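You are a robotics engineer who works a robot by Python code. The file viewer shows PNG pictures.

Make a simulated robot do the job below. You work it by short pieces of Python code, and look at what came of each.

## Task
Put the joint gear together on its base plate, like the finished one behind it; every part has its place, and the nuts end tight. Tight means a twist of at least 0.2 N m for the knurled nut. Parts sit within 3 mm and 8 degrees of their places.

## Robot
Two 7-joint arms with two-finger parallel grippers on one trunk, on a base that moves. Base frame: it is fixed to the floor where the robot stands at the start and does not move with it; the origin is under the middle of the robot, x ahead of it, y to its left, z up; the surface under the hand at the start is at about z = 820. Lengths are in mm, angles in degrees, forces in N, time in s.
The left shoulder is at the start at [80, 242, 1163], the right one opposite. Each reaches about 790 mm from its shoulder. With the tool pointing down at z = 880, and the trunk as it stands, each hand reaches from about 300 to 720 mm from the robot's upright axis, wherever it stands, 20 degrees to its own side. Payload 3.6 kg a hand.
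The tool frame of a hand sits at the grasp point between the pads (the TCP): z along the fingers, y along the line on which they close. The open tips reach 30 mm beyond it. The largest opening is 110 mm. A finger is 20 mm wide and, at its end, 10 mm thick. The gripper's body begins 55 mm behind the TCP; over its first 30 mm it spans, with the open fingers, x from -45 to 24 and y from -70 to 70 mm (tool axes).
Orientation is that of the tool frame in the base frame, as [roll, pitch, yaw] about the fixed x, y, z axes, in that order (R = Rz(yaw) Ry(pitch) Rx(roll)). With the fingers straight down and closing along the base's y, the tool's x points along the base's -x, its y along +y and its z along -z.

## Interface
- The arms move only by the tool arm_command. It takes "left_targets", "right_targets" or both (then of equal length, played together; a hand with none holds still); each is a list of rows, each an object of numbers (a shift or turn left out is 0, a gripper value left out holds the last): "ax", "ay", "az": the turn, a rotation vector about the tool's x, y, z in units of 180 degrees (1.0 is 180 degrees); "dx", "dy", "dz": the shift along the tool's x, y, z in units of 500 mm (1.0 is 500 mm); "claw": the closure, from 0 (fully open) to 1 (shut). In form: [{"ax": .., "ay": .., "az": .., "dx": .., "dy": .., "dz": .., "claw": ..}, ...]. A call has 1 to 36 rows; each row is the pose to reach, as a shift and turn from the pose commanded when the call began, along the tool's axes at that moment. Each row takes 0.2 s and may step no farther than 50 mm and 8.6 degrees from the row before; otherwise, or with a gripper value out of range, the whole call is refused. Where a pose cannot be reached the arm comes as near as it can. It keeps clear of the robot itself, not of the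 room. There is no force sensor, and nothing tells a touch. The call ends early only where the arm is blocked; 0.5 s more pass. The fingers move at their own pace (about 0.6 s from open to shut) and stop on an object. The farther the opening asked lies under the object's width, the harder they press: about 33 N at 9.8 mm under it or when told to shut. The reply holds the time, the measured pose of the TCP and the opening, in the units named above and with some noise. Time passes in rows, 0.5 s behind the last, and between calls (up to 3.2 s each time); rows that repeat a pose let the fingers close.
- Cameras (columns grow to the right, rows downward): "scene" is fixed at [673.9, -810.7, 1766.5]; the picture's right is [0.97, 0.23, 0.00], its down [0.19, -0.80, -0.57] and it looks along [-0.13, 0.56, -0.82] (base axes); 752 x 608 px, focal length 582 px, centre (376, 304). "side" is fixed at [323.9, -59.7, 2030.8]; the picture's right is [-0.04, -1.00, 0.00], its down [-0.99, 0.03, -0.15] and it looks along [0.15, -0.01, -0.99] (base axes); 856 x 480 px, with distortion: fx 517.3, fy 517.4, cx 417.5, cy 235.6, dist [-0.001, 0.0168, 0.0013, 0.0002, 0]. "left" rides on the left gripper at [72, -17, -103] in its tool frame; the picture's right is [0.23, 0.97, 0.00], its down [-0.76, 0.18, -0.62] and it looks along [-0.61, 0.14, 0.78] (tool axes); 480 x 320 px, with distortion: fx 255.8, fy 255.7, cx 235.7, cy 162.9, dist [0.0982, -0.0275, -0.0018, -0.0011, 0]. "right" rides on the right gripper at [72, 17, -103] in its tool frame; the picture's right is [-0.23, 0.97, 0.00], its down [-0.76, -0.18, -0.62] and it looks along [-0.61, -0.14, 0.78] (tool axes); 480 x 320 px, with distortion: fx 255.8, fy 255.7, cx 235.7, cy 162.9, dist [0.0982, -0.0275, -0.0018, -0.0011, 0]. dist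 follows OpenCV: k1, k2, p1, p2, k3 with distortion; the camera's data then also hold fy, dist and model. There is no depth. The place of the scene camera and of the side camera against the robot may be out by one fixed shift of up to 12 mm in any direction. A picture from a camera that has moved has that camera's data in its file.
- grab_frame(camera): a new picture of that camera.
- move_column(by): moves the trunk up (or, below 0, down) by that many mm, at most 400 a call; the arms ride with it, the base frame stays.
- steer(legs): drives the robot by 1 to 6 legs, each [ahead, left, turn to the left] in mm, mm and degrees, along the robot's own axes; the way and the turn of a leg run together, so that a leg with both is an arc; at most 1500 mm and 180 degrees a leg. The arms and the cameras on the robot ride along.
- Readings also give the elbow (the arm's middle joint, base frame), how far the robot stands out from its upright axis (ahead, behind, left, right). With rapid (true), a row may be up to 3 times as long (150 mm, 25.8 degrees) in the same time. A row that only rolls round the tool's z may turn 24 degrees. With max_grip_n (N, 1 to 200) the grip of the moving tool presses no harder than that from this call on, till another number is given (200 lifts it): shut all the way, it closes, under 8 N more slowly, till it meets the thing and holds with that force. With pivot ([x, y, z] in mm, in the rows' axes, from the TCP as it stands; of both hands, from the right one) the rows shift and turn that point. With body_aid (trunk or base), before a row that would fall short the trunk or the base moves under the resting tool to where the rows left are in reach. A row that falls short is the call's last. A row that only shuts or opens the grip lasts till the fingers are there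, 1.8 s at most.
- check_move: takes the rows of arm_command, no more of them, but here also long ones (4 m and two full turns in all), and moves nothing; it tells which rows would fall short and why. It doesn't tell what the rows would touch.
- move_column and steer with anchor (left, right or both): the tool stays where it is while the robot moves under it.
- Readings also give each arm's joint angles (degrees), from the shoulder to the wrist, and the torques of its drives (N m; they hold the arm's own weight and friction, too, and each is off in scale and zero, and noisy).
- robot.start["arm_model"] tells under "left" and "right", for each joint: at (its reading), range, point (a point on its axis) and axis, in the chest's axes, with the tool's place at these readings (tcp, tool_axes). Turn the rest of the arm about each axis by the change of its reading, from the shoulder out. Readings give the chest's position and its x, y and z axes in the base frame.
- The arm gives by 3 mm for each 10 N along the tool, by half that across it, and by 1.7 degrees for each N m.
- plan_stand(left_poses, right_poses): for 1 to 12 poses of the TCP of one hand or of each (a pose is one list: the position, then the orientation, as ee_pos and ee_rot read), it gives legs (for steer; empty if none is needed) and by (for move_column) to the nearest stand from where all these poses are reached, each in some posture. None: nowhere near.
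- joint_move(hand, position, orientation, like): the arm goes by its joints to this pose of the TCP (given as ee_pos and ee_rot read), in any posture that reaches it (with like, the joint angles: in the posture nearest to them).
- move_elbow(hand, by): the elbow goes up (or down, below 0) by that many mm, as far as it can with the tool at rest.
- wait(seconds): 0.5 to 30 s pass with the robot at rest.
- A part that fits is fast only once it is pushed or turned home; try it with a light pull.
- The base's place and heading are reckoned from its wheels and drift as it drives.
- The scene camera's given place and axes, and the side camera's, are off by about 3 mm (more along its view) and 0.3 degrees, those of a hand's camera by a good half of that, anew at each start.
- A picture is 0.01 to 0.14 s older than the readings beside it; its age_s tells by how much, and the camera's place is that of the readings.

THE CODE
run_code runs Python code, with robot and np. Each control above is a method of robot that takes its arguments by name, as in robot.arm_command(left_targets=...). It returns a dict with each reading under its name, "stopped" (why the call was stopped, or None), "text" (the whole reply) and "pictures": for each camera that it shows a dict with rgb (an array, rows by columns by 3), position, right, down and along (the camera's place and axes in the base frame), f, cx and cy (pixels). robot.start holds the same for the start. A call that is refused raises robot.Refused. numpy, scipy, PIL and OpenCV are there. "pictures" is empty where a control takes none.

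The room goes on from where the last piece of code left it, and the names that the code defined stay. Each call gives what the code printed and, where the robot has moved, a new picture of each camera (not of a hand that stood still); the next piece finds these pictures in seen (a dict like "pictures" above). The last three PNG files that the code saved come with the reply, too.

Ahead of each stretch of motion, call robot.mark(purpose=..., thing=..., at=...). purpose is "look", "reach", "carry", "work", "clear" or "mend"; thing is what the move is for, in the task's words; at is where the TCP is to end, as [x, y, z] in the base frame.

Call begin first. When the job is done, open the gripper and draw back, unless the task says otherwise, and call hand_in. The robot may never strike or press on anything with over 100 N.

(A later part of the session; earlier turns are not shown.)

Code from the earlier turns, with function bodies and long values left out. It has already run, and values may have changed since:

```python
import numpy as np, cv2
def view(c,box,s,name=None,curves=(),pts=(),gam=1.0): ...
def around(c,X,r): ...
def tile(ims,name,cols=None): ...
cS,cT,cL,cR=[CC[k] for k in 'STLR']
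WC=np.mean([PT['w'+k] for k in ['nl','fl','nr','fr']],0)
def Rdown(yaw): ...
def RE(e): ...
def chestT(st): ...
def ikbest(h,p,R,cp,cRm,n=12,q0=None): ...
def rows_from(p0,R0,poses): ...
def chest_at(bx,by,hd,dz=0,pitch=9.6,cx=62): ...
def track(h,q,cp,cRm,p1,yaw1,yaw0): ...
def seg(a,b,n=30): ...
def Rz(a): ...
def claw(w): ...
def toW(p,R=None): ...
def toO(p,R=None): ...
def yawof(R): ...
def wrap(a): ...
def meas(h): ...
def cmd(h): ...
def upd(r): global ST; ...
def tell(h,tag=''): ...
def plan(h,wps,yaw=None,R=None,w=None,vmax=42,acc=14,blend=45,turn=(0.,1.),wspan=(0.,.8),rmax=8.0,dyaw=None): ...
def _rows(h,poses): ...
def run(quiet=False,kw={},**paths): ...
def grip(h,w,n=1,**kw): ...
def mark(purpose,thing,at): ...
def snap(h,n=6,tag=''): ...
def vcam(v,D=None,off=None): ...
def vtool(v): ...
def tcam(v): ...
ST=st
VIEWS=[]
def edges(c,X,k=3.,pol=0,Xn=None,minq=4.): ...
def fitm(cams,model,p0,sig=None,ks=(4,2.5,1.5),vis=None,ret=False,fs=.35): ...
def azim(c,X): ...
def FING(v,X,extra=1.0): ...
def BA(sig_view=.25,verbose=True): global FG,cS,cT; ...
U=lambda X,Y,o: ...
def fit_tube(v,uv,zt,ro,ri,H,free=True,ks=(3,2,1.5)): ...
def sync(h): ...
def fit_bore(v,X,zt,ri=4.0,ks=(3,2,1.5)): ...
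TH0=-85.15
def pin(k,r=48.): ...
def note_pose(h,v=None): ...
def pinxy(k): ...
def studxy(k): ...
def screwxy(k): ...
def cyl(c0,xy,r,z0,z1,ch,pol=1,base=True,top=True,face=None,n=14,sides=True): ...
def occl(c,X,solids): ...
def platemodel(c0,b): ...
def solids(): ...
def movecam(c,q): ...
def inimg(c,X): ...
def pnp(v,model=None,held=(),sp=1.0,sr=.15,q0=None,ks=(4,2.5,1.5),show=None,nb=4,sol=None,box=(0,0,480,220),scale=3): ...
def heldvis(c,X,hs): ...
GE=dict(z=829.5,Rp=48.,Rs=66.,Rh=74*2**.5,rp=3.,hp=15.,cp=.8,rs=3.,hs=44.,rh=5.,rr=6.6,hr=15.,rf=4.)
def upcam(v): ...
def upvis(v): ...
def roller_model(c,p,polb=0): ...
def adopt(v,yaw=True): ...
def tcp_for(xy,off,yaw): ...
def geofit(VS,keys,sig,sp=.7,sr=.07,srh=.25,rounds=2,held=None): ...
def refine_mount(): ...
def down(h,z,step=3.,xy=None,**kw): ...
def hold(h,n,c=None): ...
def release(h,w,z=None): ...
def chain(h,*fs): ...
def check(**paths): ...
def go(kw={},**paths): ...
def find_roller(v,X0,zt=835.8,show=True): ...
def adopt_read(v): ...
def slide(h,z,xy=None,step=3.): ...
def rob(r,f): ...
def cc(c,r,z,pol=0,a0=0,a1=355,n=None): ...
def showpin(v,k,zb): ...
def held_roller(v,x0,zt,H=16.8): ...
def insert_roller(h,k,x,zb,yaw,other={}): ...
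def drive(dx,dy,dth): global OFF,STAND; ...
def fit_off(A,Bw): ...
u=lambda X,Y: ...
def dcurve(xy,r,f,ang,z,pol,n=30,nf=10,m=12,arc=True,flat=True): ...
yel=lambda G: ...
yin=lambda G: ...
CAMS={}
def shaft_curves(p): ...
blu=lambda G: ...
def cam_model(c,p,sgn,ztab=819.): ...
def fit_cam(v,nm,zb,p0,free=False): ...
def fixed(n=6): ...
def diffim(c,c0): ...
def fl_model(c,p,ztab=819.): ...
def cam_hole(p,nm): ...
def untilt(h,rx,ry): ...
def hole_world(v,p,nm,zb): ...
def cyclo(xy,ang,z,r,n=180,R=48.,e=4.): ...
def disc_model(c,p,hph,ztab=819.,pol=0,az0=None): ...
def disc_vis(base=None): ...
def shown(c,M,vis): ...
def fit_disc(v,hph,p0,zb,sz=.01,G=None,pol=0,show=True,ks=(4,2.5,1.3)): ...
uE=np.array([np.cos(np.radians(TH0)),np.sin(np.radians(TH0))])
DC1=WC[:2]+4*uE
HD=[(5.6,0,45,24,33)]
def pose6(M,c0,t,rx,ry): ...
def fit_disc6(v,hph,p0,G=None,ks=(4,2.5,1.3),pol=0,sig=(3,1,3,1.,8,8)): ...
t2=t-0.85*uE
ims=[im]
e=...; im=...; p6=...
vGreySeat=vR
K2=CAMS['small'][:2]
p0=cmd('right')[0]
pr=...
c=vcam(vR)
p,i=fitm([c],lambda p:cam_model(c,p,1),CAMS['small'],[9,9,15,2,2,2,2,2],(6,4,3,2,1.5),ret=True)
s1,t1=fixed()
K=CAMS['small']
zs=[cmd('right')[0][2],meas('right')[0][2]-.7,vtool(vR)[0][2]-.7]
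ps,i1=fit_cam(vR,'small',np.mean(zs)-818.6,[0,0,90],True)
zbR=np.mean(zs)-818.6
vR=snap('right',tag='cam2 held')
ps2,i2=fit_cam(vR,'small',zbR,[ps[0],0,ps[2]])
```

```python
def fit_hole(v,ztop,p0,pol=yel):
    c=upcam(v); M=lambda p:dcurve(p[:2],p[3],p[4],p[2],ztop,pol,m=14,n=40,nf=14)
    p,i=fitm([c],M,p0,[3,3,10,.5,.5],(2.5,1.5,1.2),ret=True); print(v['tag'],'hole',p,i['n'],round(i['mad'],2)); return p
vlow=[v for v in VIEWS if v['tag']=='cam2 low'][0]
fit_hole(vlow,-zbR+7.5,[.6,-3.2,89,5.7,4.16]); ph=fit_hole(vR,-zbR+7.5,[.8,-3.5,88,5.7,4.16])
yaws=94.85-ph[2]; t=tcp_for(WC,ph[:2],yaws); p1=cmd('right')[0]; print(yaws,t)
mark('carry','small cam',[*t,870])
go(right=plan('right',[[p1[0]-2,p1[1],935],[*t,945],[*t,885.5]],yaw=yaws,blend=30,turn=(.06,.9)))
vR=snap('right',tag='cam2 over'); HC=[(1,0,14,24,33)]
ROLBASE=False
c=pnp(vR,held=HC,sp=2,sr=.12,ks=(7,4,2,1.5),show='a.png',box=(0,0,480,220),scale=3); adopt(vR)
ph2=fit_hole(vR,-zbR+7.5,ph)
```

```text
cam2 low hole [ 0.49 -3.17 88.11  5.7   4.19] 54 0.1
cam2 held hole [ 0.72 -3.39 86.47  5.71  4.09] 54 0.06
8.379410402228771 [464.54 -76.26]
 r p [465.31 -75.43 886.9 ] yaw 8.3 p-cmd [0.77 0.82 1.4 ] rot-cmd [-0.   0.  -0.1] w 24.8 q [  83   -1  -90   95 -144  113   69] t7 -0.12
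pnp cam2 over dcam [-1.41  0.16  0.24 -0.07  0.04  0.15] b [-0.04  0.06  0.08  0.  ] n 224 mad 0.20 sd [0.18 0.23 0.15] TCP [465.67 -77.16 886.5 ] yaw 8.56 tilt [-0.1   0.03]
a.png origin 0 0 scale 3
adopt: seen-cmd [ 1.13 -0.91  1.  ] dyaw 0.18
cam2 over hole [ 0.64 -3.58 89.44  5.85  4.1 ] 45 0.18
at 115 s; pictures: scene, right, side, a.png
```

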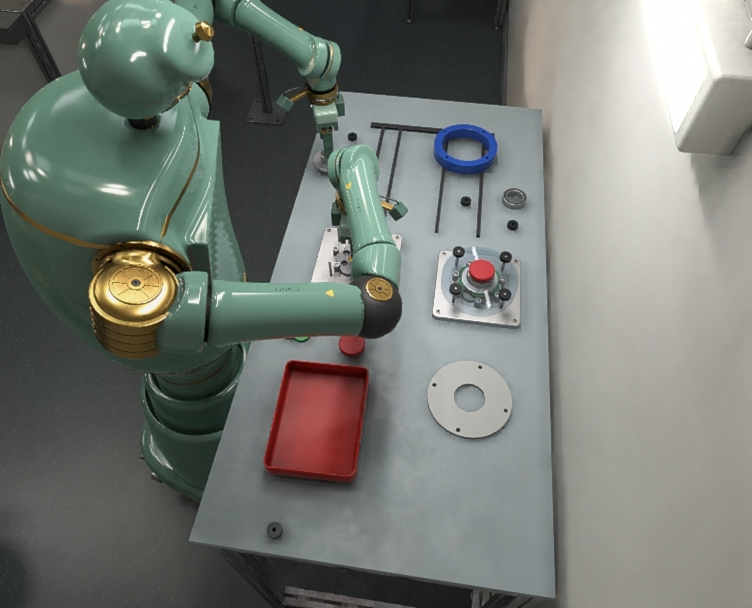

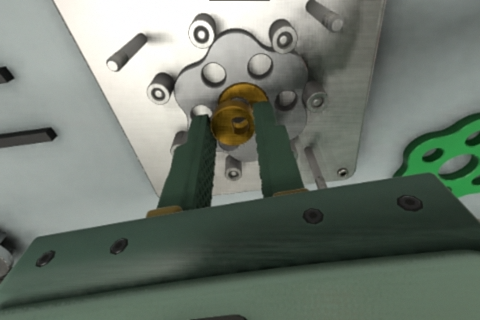

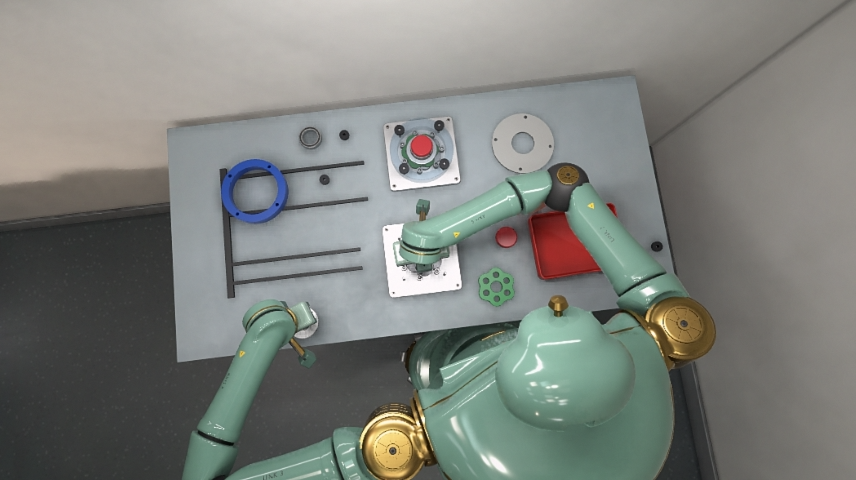

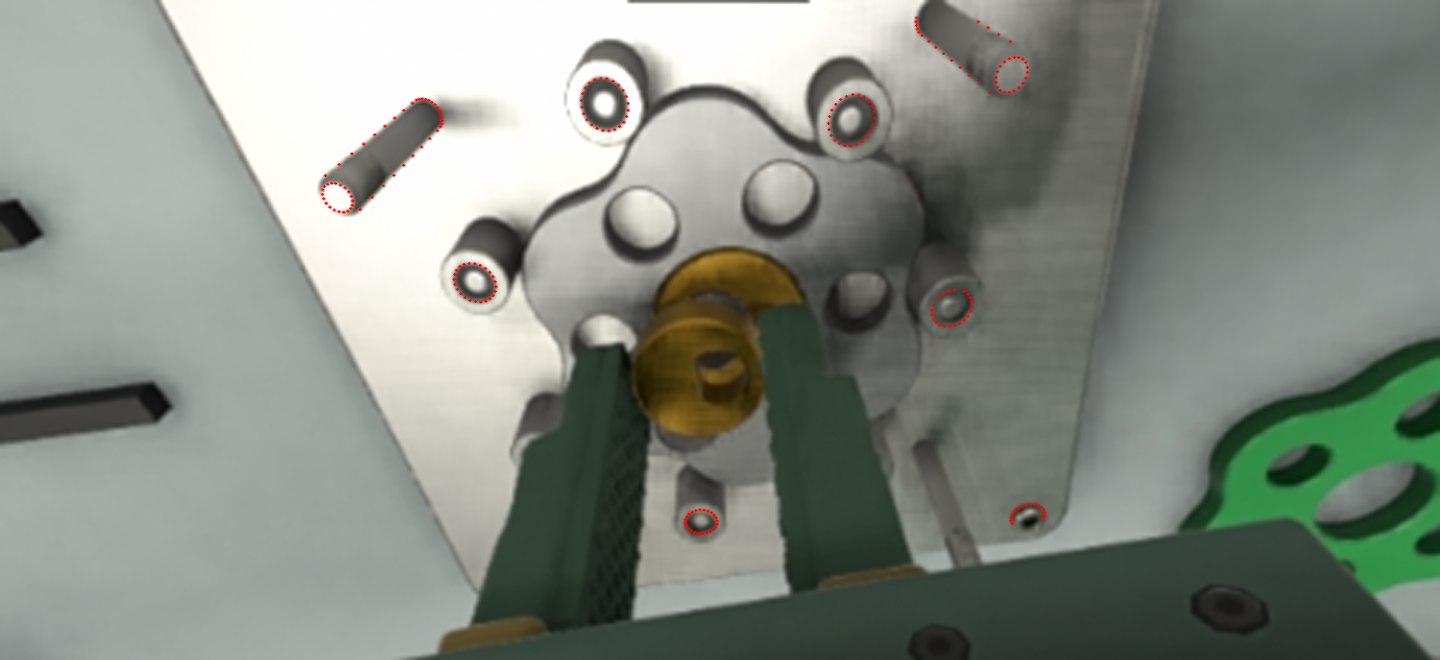

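```python
def seated_disc(vs,hph,p0,sig,pol=0,held=()):
    cams=[v['cam'] for v in vs]; vv={id(v['cam']):v for v in vs}
    def base(c,X,j):
        v=vv[id(c)]; c0=vcam(v); Xr=(X-c.p)@c.R@c0.R.T+c0.p; pt,Rt=vtool(v)
        hs=[((pt+Rt@[hx,hy,0])[:2],r,pt[2]-zb,pt[2]-zt) for hx,hy,r,zt,zb in held]
        return inimg(c,X)&FING(v,Xr,1.5)&occl(c,X+[0,0,.01],[(a,r-1.2,z0,z1) for a,r,z0,z1 in solids()])&heldvis(c0,Xr,hs)
    vis=disc_vis(base)
    def M(p):
        x,y,ang,r,rb,rh,Rh,H,zt,e=p; xy=np.array([x,y]); X,N=cyclo(xy,ang,zt-.25,r+.1,e=e); Xb,_=cyclo(xy,ang,zt-H+.25,r+.1,e=e)
        return [(X,X+N*.1,pol),(Xb,Xb+N*.1,pol)]+disc_model(None,[x,y,ang,r,rb,rh,Rh,H],hph,zt-H,pol)[2:]
    p,i=fitm(cams,M,p0,sig,(3,2,1.3),vis=vis,ret=True); print('seated',p,'centre-WC',p[:2]-WC[:2],'along ecc %.2f'%((p[:2]-WC[:2])@uE),i['n'],round(i['mad'],2))
    return p,[view(c,around(c,[p[0],p[1],p[8]],95),4,None,shown(c,M(p),vis),gam=.8) for c in cams]
vC2=vR
p,ims=seated_disc([vC2],0,[*DC1,TH0,7.2,17,7.25,27.4,7.6,837.6,3.8],[2,2,2,.5,.3,.3,.5,.01,.01,.5],held=HC)
p,ims=seated_disc([vC2,vGreySeat],0,[*DC1,TH0,7.2,17,7.25,27.4,7.6,837.6,3.8],[2,2,2,.5,.3,.3,.5,.5,2,.5],held=[]); tile(ims,'a.png')
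yaws=94.85-87.5; t=tcp_for(WC,(0.5,-3.45),yaws)
run(right=plan('right',[[*t,881.5]],yaw=yaws,vmax=2,acc=2))
vR=snap('right',tag='cam2 over2'); c=pnp(vR,held=HC,sp=1.5,sr=.12); e=vR['tool'][0]-cmd('right')[0]; adopt(vR)
view(c,around(c,[*WC[:2],850],34),8,'b.png',shaft_curves([7.8,5,8.3,5.5,3.3,17,94.85])[2:]+[(np.vstack([m[0] for m in dcurve(WC[:2],5.75,4.1,94.85,vR['tool'][0][2]-zbR+7.5,0,m=0)]),(0,255,255))],gam=.6)
```

```text
seated [465.39 -82.99 -84.46   6.73  17.36   7.17  27.4    7.6  837.6    3.52] centre-WC [-0.36 -3.48] along ecc 3.44 207 0.19
seated [465.64 -82.86 -84.6    6.82  17.13   6.91  27.4    6.77 837.6    3.48] centre-WC [-0.1  -3.35] along ecc 3.33 541 0.27
 r p [463.41 -74.73 883.  ] yaw 7.3 p-cmd [-1.4   1.42  1.5 ] rot-cmd [-0.01  0.1  -0.07] w 24.8 q [  82   -2  -90   95 -144  112   70] t7 -0.07
pnp cam2 over2 dcam [-1.2   0.24 -0.12 -0.11  0.13  0.16] b [-0.04  0.05  0.08  0.  ] n 223 mad 0.18 sd [0.16 0.22 0.15] TCP [464.26 -75.98 882.  ] yaw 7.50 tilt [-0.23 -0.06]
adopt: seen-cmd [-0.54  0.17  0.5 ] dyaw 0.15
b.png origin 205 85 scale 8
at 116 s; pictures: scene, right, side, a.png, b.png
```

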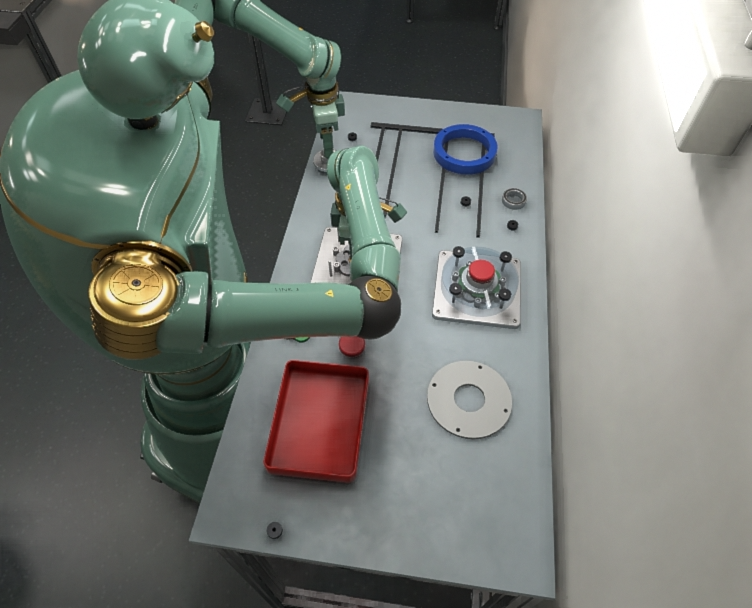

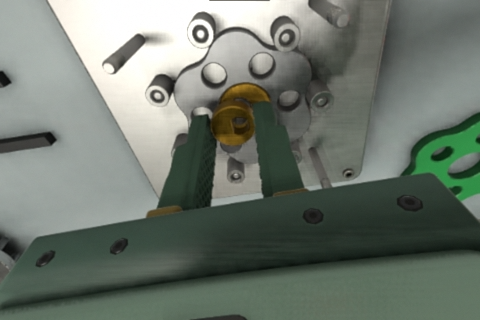

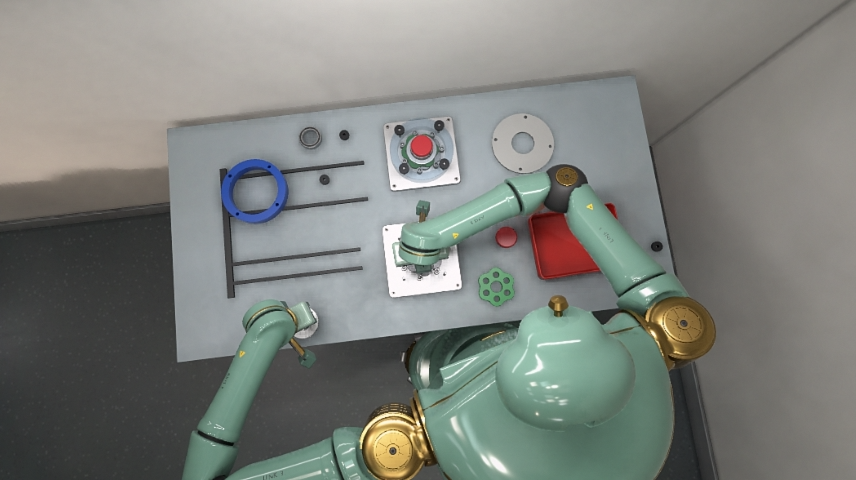

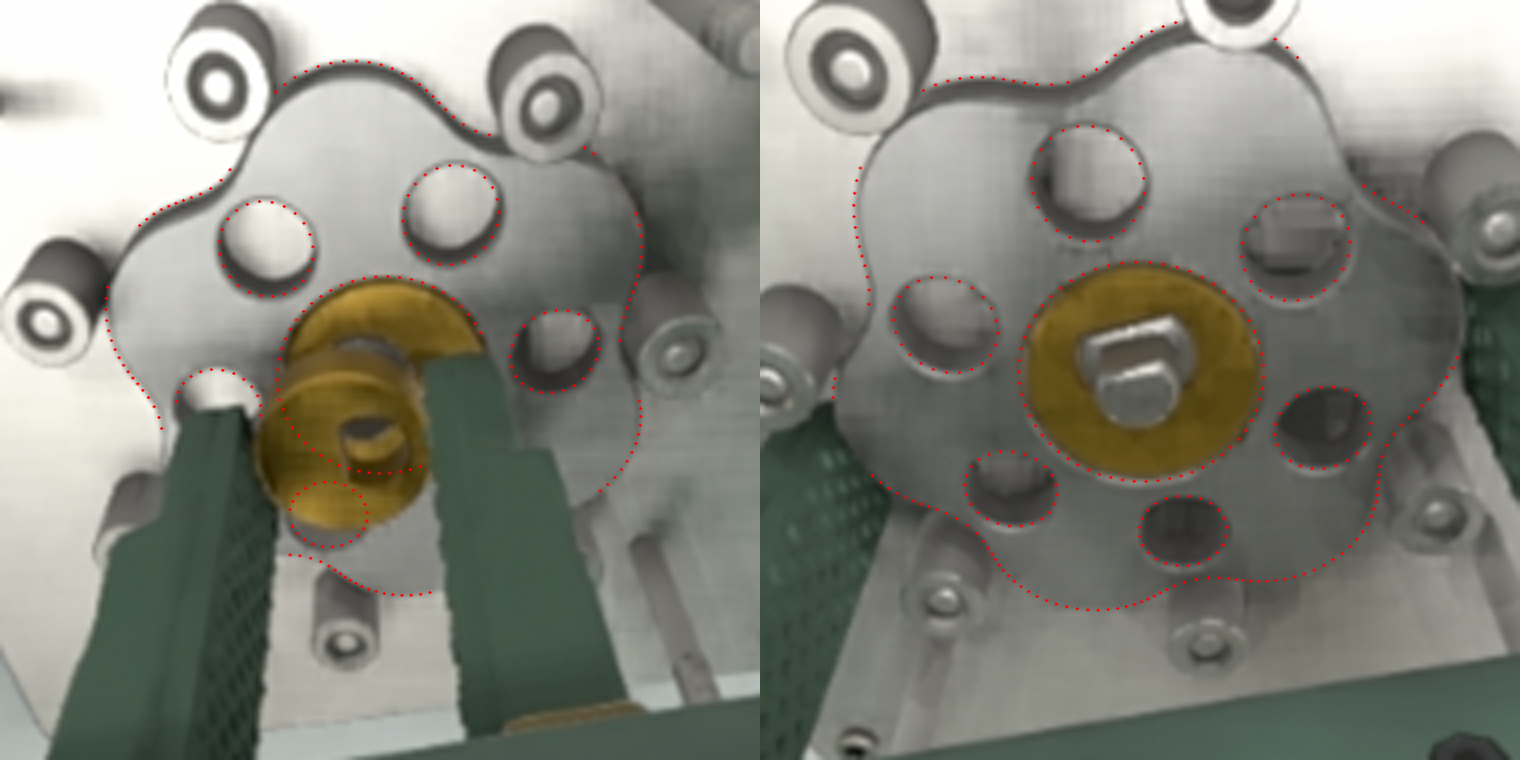

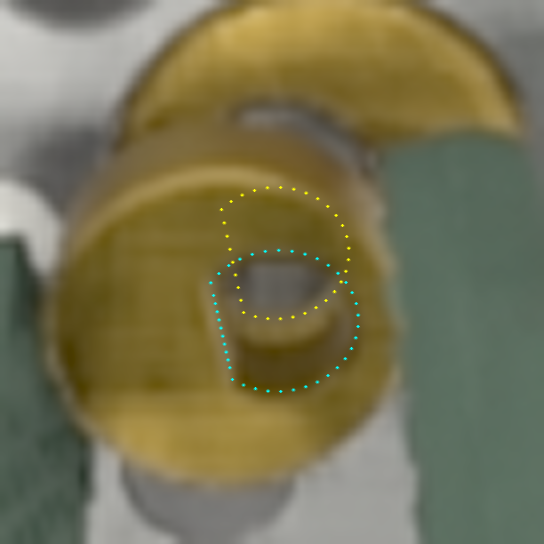

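```python
DC1=WC[:2]+3.5*uE; DC2=WC[:2]-3.5*uE
run(right=chain('right',lambda:plan('right',[[*t,880.5]],yaw=yaws,vmax=2,acc=2),lambda:slide('right',875.5,t,1.7)))
vR=snap('right',tag='cam2 in'); c=pnp(vR,held=HC,sp=1.5,sr=.12); e=vR['tool'][0]-cmd('right')[0]; print(e)
if e[2]<1.6:
    down('right',867.8,2.6)
    vR=snap('right',tag='cam2 seated'); c=pnp(vR,held=HC,sp=1.5,sr=.12); e=vR['tool'][0]-cmd('right')[0]; print(e,'zb',vR['tool'][0][2]-838)
view(c,around(c,[*WC[:2],845],34),8,'b.png',shaft_curves([7.8,5,8.3,5.5,3.3,17,94.85])[2:],gam=.6)
```

```text
r p [464.91 -75.33 876.8 ] yaw 6.8 p-cmd [0.1  0.81 1.3 ] rot-cmd [-0.    0.   -0.57] w 24.8 q [  82   -2  -90   94 -144  112   71] t7 -0.09
pnp cam2 in dcam [-1.54 -0.67 -0.71 -0.03  0.11  0.22] b [-0.04  0.05  0.08  0.  ] n 207 mad 0.21 sd [0.18 0.24 0.15] TCP [465.02 -76.16 875.32] yaw 7.02 tilt [-0.16 -0.05]
[ 0.21 -0.01 -0.18]
 r p [464.91 -75.23 873.3 ] yaw 6.9 p-cmd [0.1  0.91 5.5 ] rot-cmd [ 0.2   0.02 -0.47] w 24.8 q [  81   -2  -90   94 -145  111   71] t7 -0.1
pnp cam2 seated dcam [ 0.46 -0.59 -0.11 -0.07  0.11  0.15] b [-0.04  0.06  0.11  0.  ] n 209 mad 0.20 sd [0.17 0.23 0.14] TCP [465.01 -76.32 872.08] yaw 7.00 tilt [-0.11  0.14]
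[ 0.2  -0.17  4.28] zb 34.0761524310368
b.png origin 205 90 scale 8
at 118 s; pictures: scene, right, side, b.png
```

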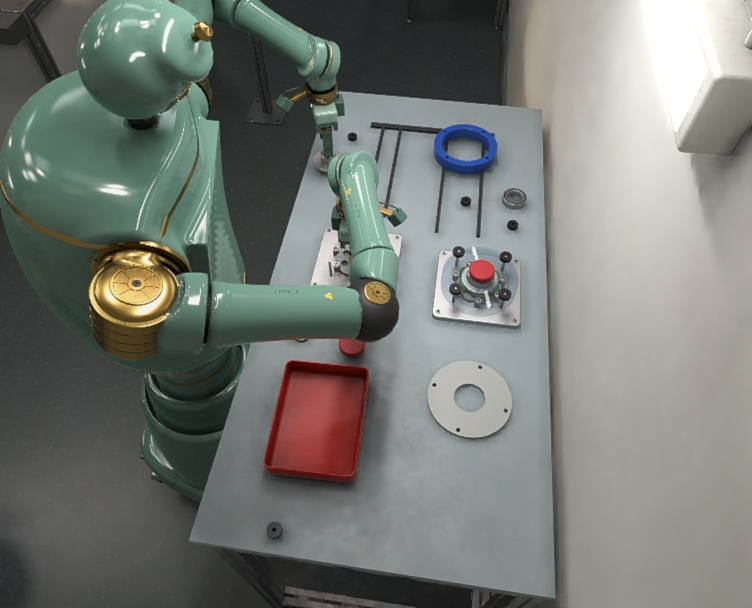

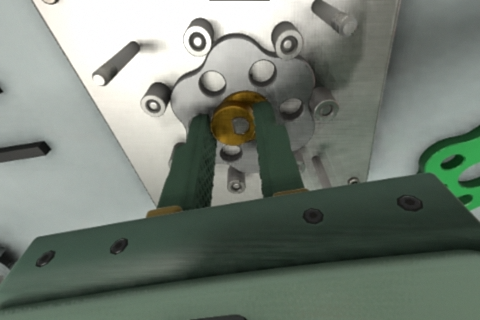

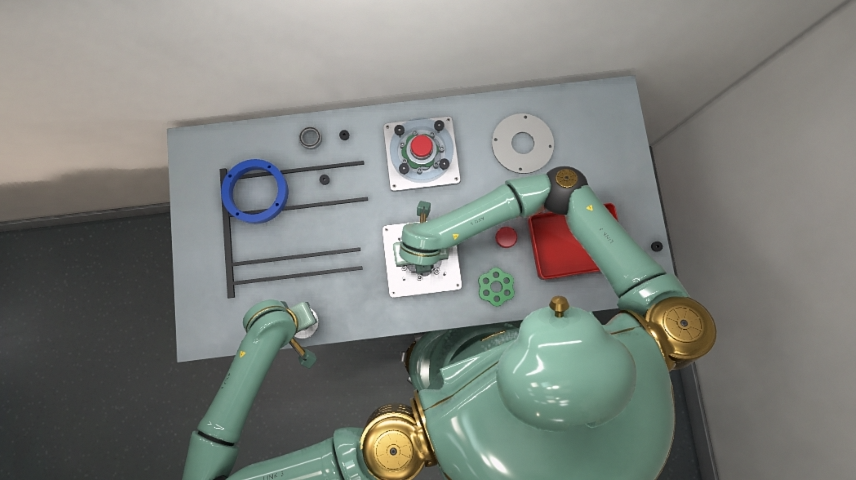

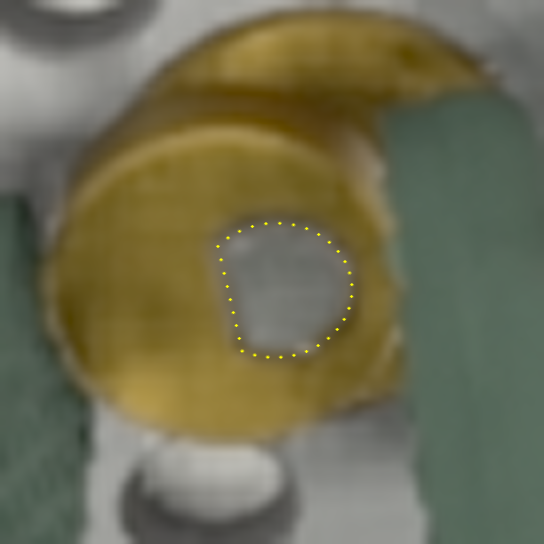

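```python
_c=cyclo
def cyclo(xy,ang,z,r,n=180,R=48.,e=3.5): return _c(xy,ang,z,r,n,R,e)
DG=[6.8,13.7,7.1,27.4,7.5]
X,N=cyclo(DC2,TH0+30,0,6.8,1440); X=X[:,:2]; N=N[:,:2]
def rectd(q,x0,x1,y0,y1): return np.hypot(max(x0-q[0],0,q[0]-x1),max(y0-q[1],0,q[1]-y1))
out=[]
for yaw in np.arange(-85.15,94.85,2.5):
    Q=Rz(yaw)[:2,:2]; Y=(X-DC2)@Q; Nn=N@Q; P=[(pinxy(k)-DC2)@Q for k in range(7)]; S=[(studxy(k)-DC2)@Q for k in range(4)]
    for s in np.arange(-12,12.1,.5):
        m=np.abs(Y[:,0]-s)<=10; i1=np.argmax(np.where(m,Y[:,1],-99)); i2=np.argmin(np.where(m,Y[:,1],99)); a,b_=Y[i1],Y[i2]
        cl=min([min(rectd(q,s-10,s+10,a[1]-1,a[1]+14),rectd(q,s-10,s+10,b_[1]-14,b_[1]+1))-6.6 for q in P]+[min(rectd(q,s-10,s+10,a[1]-1,a[1]+19),rectd(q,s-10,s+10,b_[1]-19,b_[1]+1))-3 for q in S])
        edge=10-max(abs(a[0]-s),abs(b_[0]-s))
        out.append((min(cl,edge),yaw,s,cl,edge,a[0],b_[0],a[1]-b_[1]))
out=np.array(sorted(out,reverse=True)); print(out[:14])
v=vC2; c=v['cam']; vis=disc_vis(lambda c,X,j:inimg(c,X)&FING(v,X)); grn=lambda G:np.abs(G[...,1]*.6-G[...,0]*.9-G[...,2]*.3)
p,i=fitm([cR],lambda p:disc_model(cR,p,30),[393,-253,29,6.8,13.7,7.1,27.4,7.5],[9,9,9,.3,.3,.3,.1,.1],(3,2,1.3),vis=disc_vis(),ret=True); print(p,i['n'],i['mad']); GN=p
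```

```text
[[  2.58 -85.15  12.     2.58   8.1   13.9   13.9   81.98]
 [  2.08 -85.15  11.5    2.08   7.6   13.9   13.9   81.98]
 [  1.58 -85.15  11.     1.58   7.1   13.9   13.9   81.98]
 [  1.4  -60.15  -5.     1.4    2.69  -2.31   2.31  89.19]
 [  1.4   69.85   5.     1.4    2.69   2.31  -2.31  89.19]
 [  1.17  69.85   4.5    1.17   3.19   2.31  -2.31  89.19]
 [  1.17 -60.15  -4.5    1.17   3.19  -2.31   2.31  89.19]
 [  1.08 -85.15  10.5    1.08   6.6   13.9   13.9   81.98]
 [  0.9  -60.15  -5.5    0.9    2.19  -2.31   2.31  89.19]
 [  0.9   69.85   5.5    0.9    2.19   2.31  -2.31  89.19]
 [  0.67  69.85   4.     0.67   3.69   2.31  -2.31  89.19]
 [  0.67 -60.15  -4.     0.67   3.69  -2.31   2.31  89.19]
 [  0.58 -85.15  10.     0.58   6.1   13.9   13.9   81.98]
 [  0.53 -82.65  12.     0.53   7.1   14.9   12.89  81.93]]
[ 391.77 -249.31   28.77    7.62   14.01    7.41   27.44    7.47] 359 0.21942395084860866
at 118 s; pictures: none, as the robot has not moved
```

```python
p0=cmd('right')[0]
def path_green(yaw,z=851):
    t=tcp_for(GN[:2]+[1,-1],(-5,0),yaw)
    return chain('right',lambda:release('right',34,872),lambda:plan('right',[[p0[0],p0[1],935],[*t,935],[*t,z]],yaw=yaw,w=104,wspan=(.25,.7),blend=25,vmax=34,turn=(.2,.8)))
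for yaw in (33.8,-26.2,93.8): print(yaw,check(right=path_green(yaw)))
```

```text
33.8 True
-26.2 True
19 right hand would fall short: row 14, 15, 16, 17, 18, 19 (row 14: the arm would meet the robot's body; short by 3.0 mm and 1.0 degrees; another posture of the arm reaches the last pose; with body_aid the robot looks for a place from which the rows are in reach)
93.8 False
at 118 s; pictures: scene, side
```

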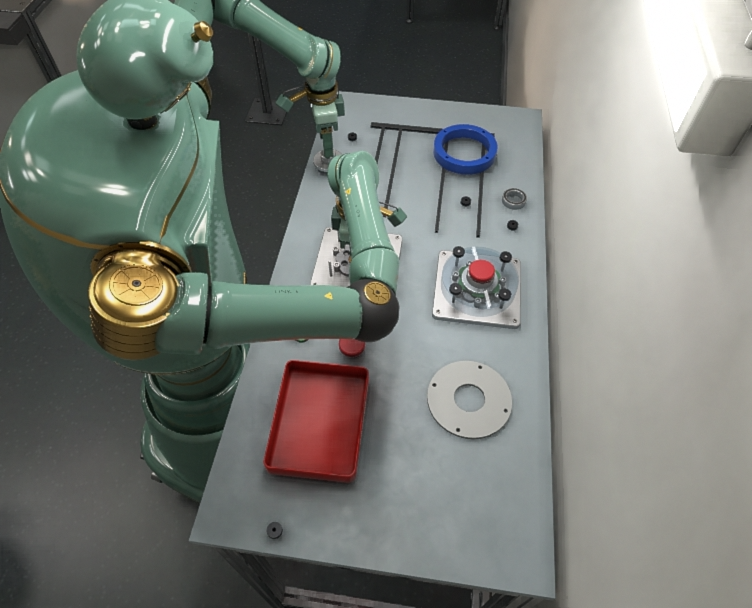

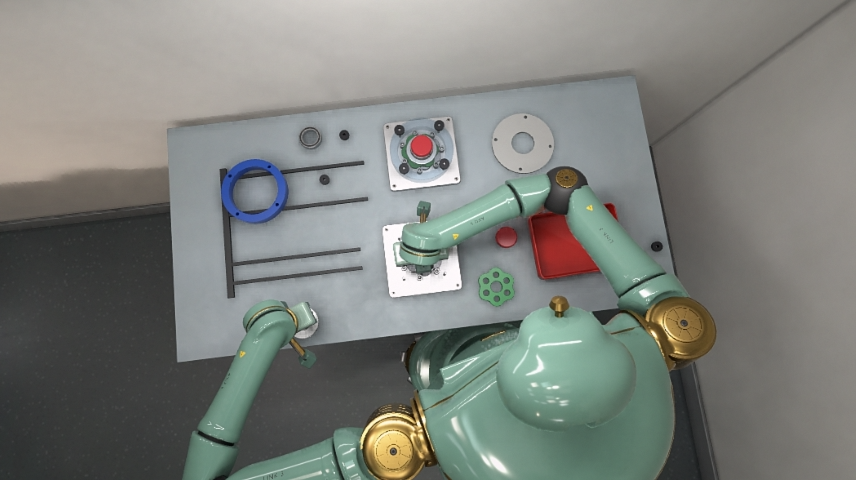

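```python
mark('clear','small cam',[p0[0],p0[1],930]); pr=path_green(33.8,884); mark('reach','green disc',[*pr[-1][0][:2],851])
go(right=pr)
vR=snap('right',tag='green hover'); c=vcam(vR); vis=disc_vis(lambda c,X,j:inimg(c,X)&FING(vR,X))
p,i=fitm([c],lambda p:disc_model(c,p,30),[393,-251,29,6.8,13.8,7.2,27.4,7.5],[9,9,9,1,1,1,1,.3],(7,5,3,2,1.3),vis=vis,ret=True); print(p,i['n'],round(i['mad'],2)); GN=p
view(c,around(c,[p[0],p[1],825],90),4,'a.png',shown(c,disc_model(c,p,30),vis),gam=.8)
```

```text
r p [ 397.74 -246.79  885.2 ] yaw 33.0 p-cmd [0.82 0.74 1.2 ] rot-cmd [-0.11 -0.19 -0.82] w 103.4 q [  84   20  -99  138 -147  112   68] t7 -0.1
[ 391.5  -248.29   28.54    6.99   13.22    7.07   27.51    7.26] 355 0.18
a.png origin 143 20 scale 4
at 121 s; pictures: scene, right, side, a.png
```

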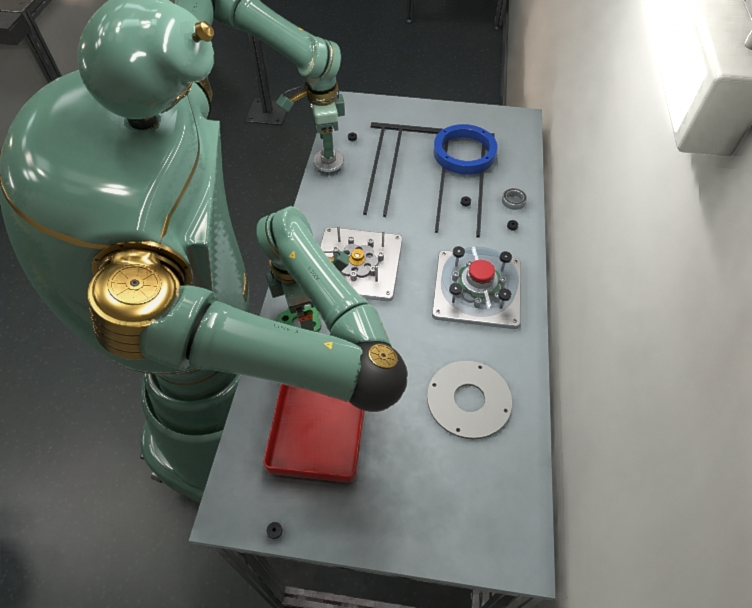

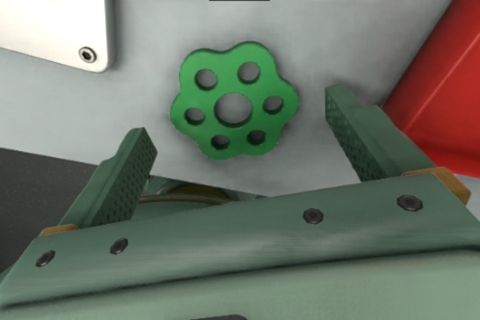

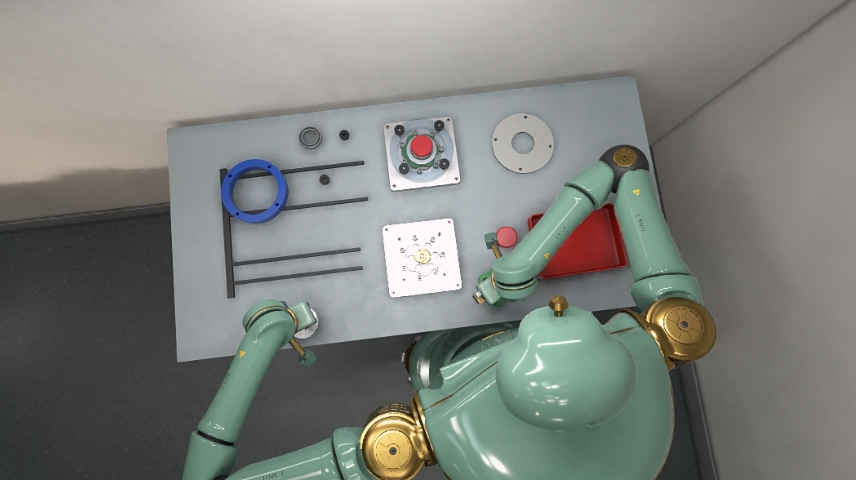

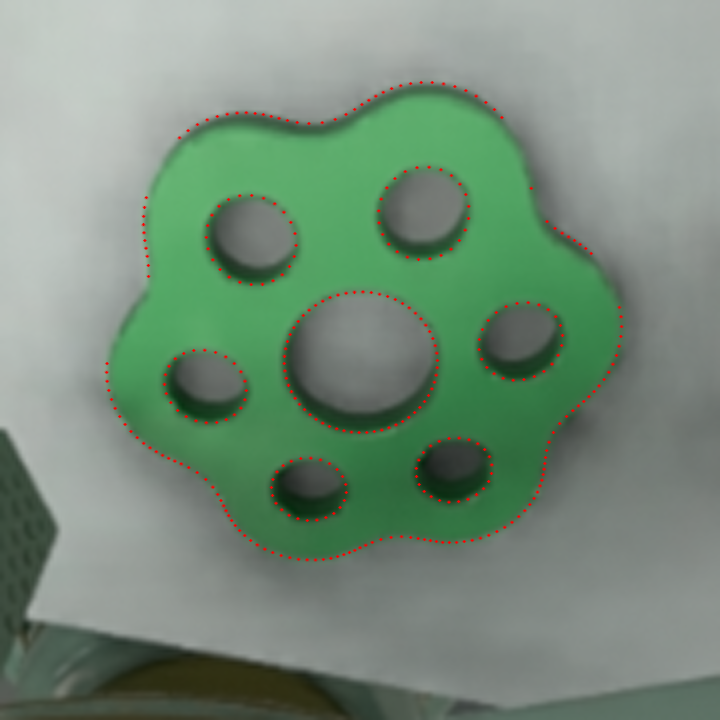

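```python
adopt_read(vR); yg=GN[2]+5; t=tcp_for(GN[:2],(-5.2,0),yg)
pr=plan('right',[[*t,868],[*t,850.7]],yaw=yg,vmax=14,acc=8); go(right=pr)
vR=snap('right',tag='green low'); zs=[cmd('right')[0][2],meas('right')[0][2]-.7,vtool(vR)[0][2]-.7]; print(zs)
DG=[6.9,13.3,7.1,27.4,7.3]
pg,im=fit_disc(vR,30,[-5.2,0,-5],np.mean(zs)-818.7,2,ks=(6,4,2.5,1.3)); tile([im],'a.png')
```

```text
r p [ 394.95 -244.68  850.  ] yaw 33.6 p-cmd [-0.89  0.74 -0.7 ] rot-cmd [-0.17 -0.11  0.04] w 103.4 q [  81   20 -104  135 -151  108   68] t7 -0.1
[np.float64(850.6999999999998), np.float64(849.2999999999998), np.float64(849.9077324357402)]
green low disc in tool [-5.25 -0.53 -5.08 31.13  7.05 13.21  6.98] 354 0.19
at 123 s; pictures: scene, right, side, a.png
```

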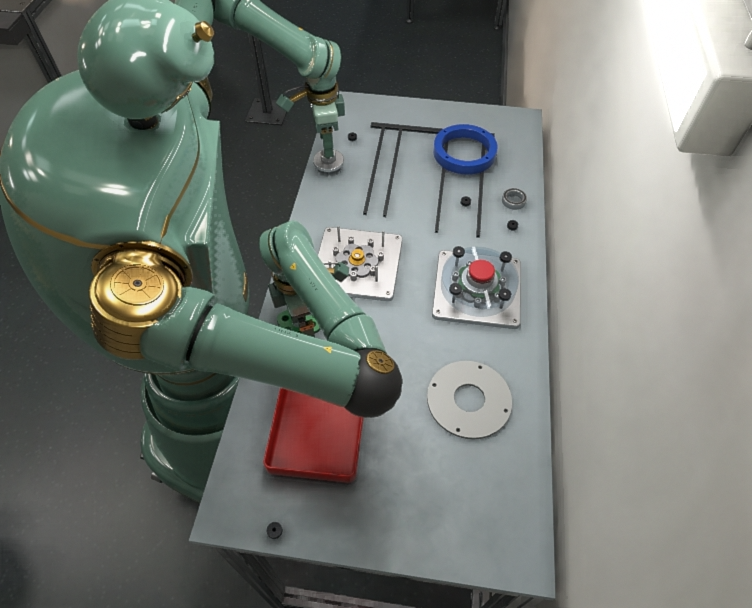

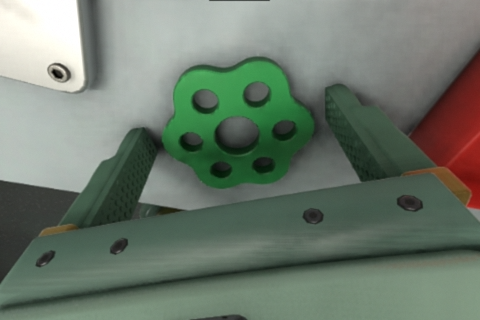

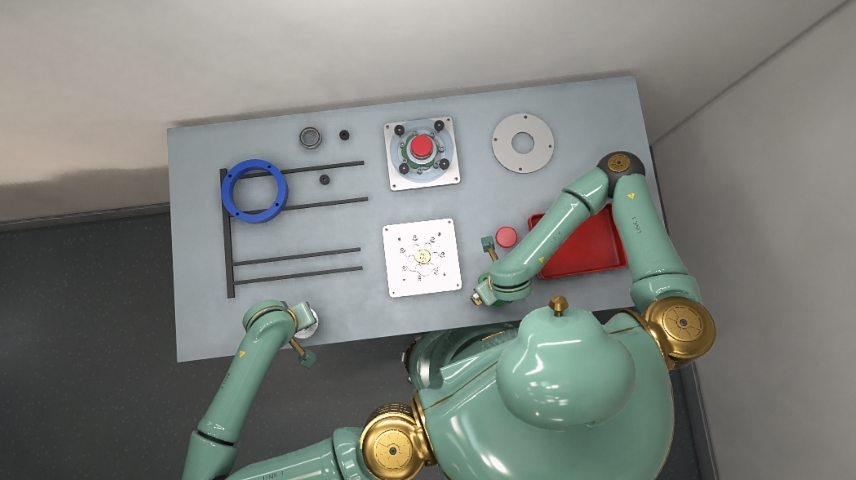

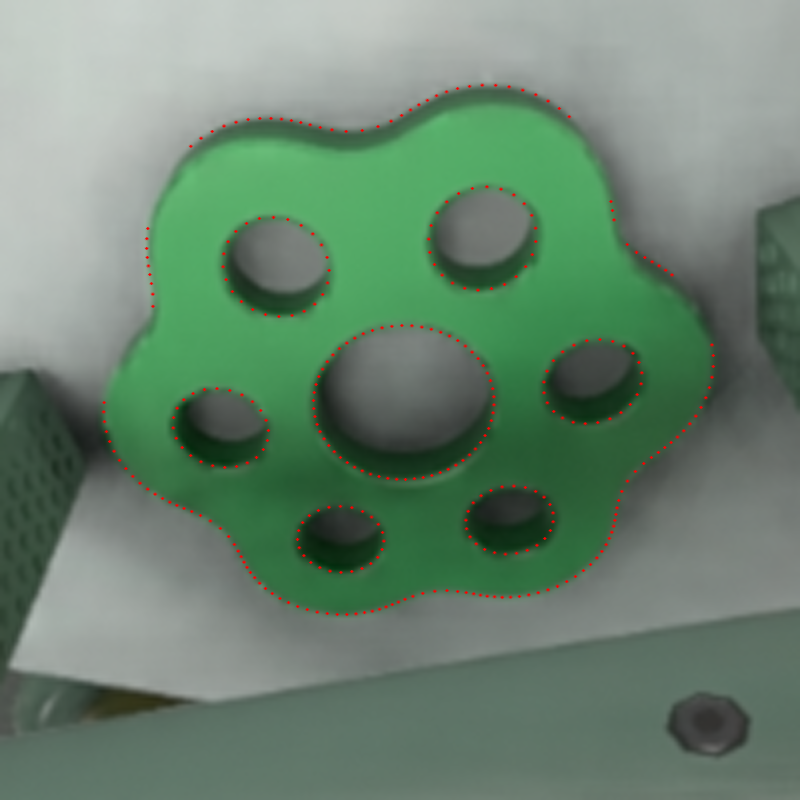

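```python
grip('right',0)
vR=snap('right',tag='green held'); pg,im=fit_disc6(vR,30,[pg[0],0,pg[2],pg[3],0,0])
assert abs(pg[2]+5)<2 and ST['right_gripper_width']>85
yg=64.85-pg[2]; t=tcp_for(DC2,pg[:2],yg); p1=cmd('right')[0]
mark('carry','green disc',[*t,869])
go(right=plan('right',[[p1[0],p1[1],928],[*t,928],[*t,884]],yaw=yg,blend=20,vmax=30,acc=10,turn=(.3,.85)))
vR=snap('right',tag='green over'); HD=[(pg[0],0,45,23,32)]
c=pnp(vR,held=HD,sp=2,sr=.12,ks=(7,4,2,1.5),show='a.png',box=(0,0,480,220),scale=3); adopt(vR)
pg2,im2=fit_disc6(vR,30,pg); tile([im2],'b.png')
```

```text
r p [ 394.75 -244.48  849.6 ] yaw 33.6 p-cmd [-1.09  0.94 -1.1 ] rot-cmd [-0.25 -0.17  0.04] w 87.8 q [  81   19 -104  135 -151  108   68] t7 -0.09
green held disc in tool [-5.02  0.18 -5.29 31.35  0.32  0.17] 344 0.19
 r p [466.42 -71.14 884.2 ] yaw 70.1 p-cmd [-0.9   0.22  0.2 ] rot-cmd [-0.25  0.2  -0.06] w 87.8 q [  91   -3  -98   93 -130  100   15] t7 -0.06
pnp green over dcam [ 0.11 -1.06  0.49 -0.05  0.02  0.1 ] b [-0.05  0.1  -0.04  0.  ] n 126 mad 0.15 sd [0.21 0.21 0.29] TCP [467.28 -71.05 882.86] yaw 70.25 tilt [-0.29 -0.31]
a.png origin 0 0 scale 3
adopt: seen-cmd [-0.04  0.3  -1.14] dyaw 0.11
green over disc in tool [-5.17  0.12 -5.24 31.51  0.16  0.26] 330 0.22
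at 126 s; pictures: scene, right, side, a.png, b.png
```

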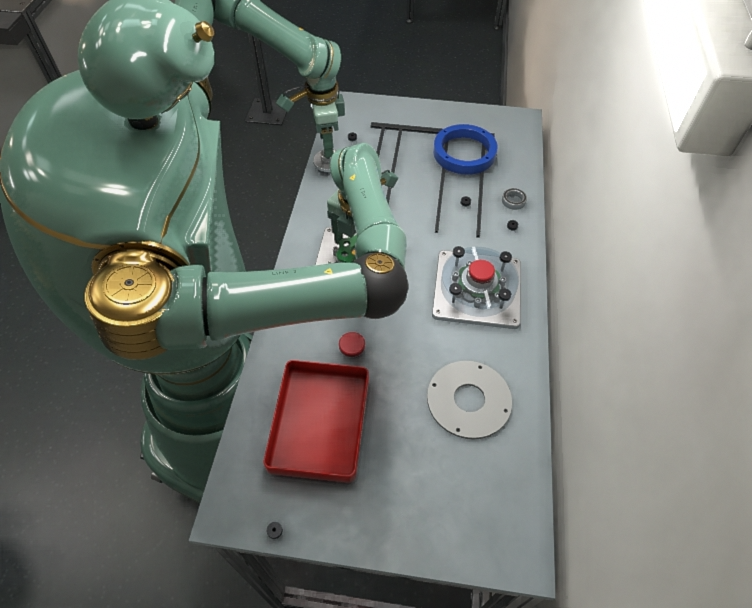

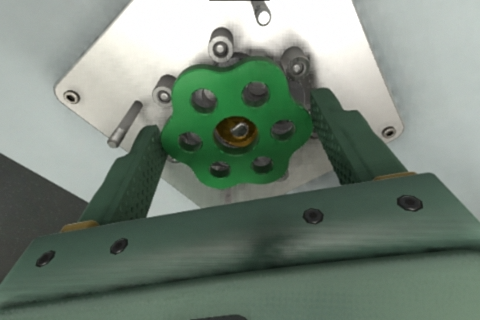

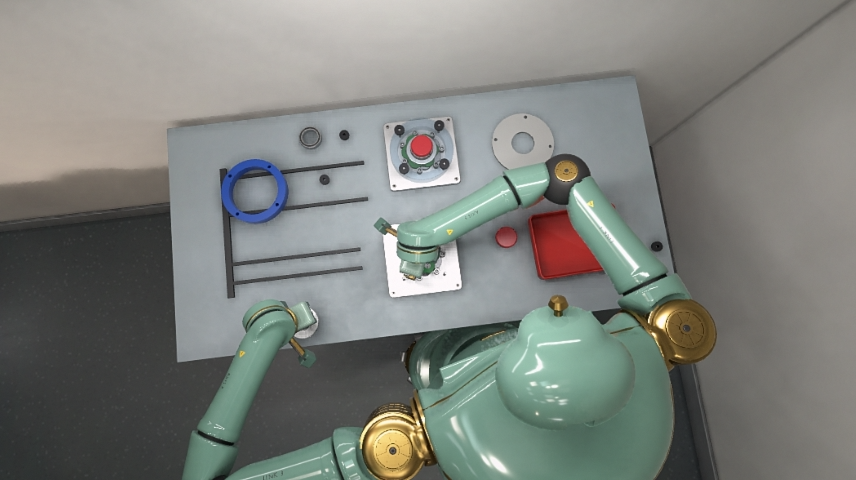

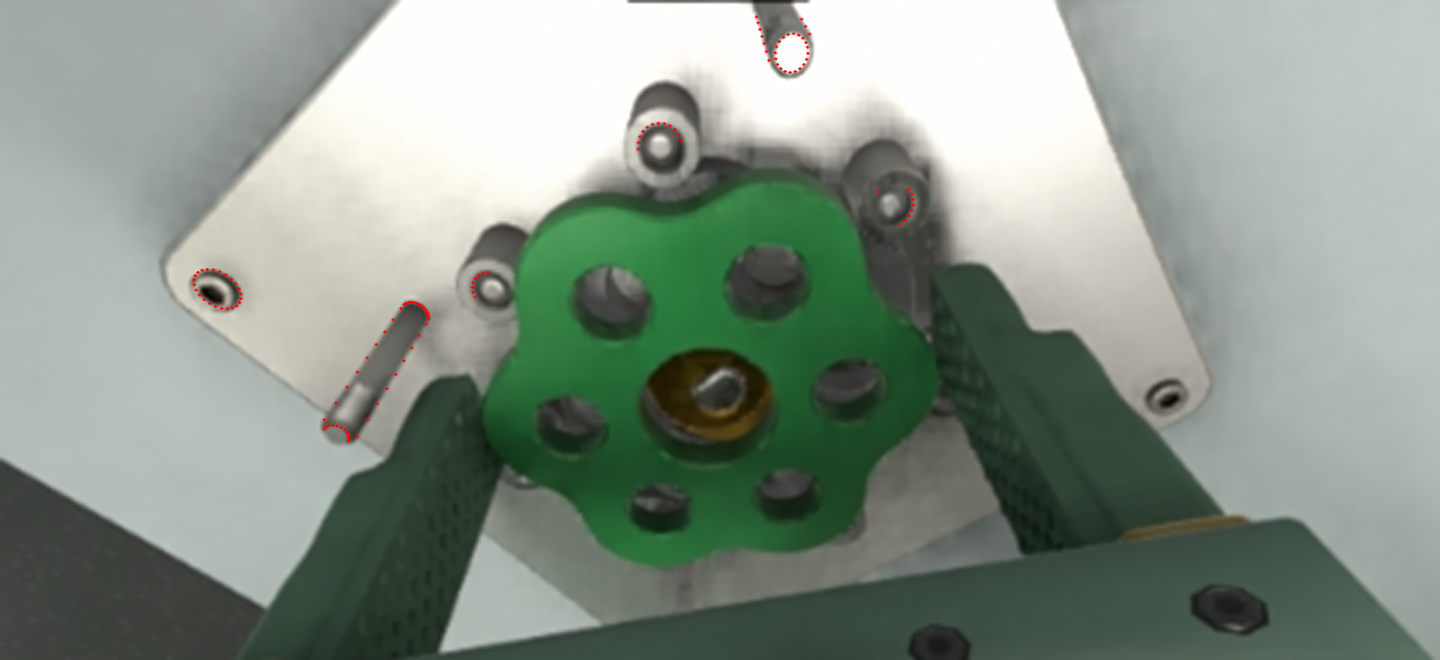

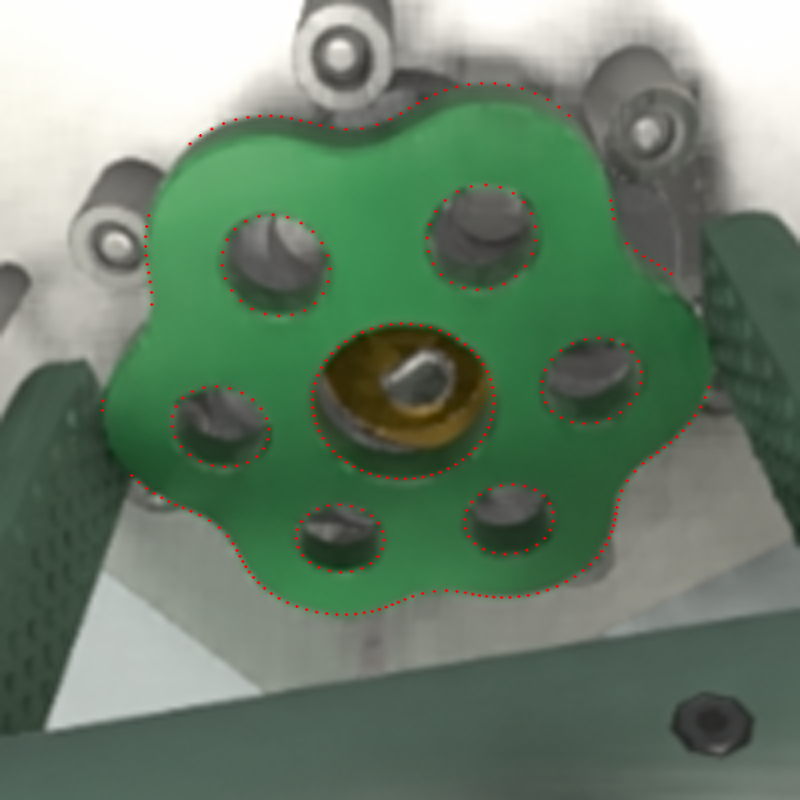

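```python
_pm=platemodel
def platemodel(c0,b):
    M=_pm(c0,b)
    for k in range(7): M.append(cc(pinxy(k),1.9+b[1],GE['z']+16.8,-1,0,340,18))
    return M
ROLBASE=True; HD=[(pg[0],0,39,23,32)]
c=pnp(vR,held=HD,sp=1.5,sr=.12); adopt(vR)
ing=(-5.1,0.15); yg=64.85+5.27+.2; t=tcp_for(DC2,ing,yg); print(t)
run(right=plan('right',[[*t,880.0]],yaw=yg,vmax=2,acc=2))
vR=snap('right',tag='green over2'); c=pnp(vR,held=HD,sp=1.5,sr=.12,show='a.png',box=(0,0,480,200),scale=3); adopt(vR)
pt,Rt=vR['tool']; print('disc centre',pt+Rt@[ing[0],-ing[1],31.4],DC2)
```

```text
pnp green over dcam [ 0.08 -1.29  0.41  0.07  0.02  0.15] b [-0.05  0.07  0.01  0.07] n 374 mad 0.29 sd [0.19 0.18 0.22] TCP [467.29 -71.1  882.66] yaw 70.30 tilt [-0.3  -0.19]
adopt: seen-cmd [ 0.01 -0.05 -0.2 ] dyaw 0.05
[467.31 -71.26]
 r p [466.72 -69.34 880.7 ] yaw 70.0 p-cmd [-0.59  1.93  0.7 ] rot-cmd [-0.25  0.2  -0.34] w 87.8 q [  91   -3  -98   93 -130  100   15] t7 -0.12
pnp green over2 dcam [-0.3  -2.52 -1.16 -0.    0.01  0.2 ] b [-0.06  0.08 -0.01  0.04] n 374 mad 0.34 sd [0.19 0.18 0.23] TCP [467.3  -71.1  879.95] yaw 70.24 tilt [-0.21 -0.3 ]
a.png origin 0 0 scale 3
adopt: seen-cmd [-0.    0.17 -0.05] dyaw -0.08
disc centre [465.32 -76.01 848.58] [465.45 -76.02]
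at 127 s; pictures: scene, right, side, a.png
```

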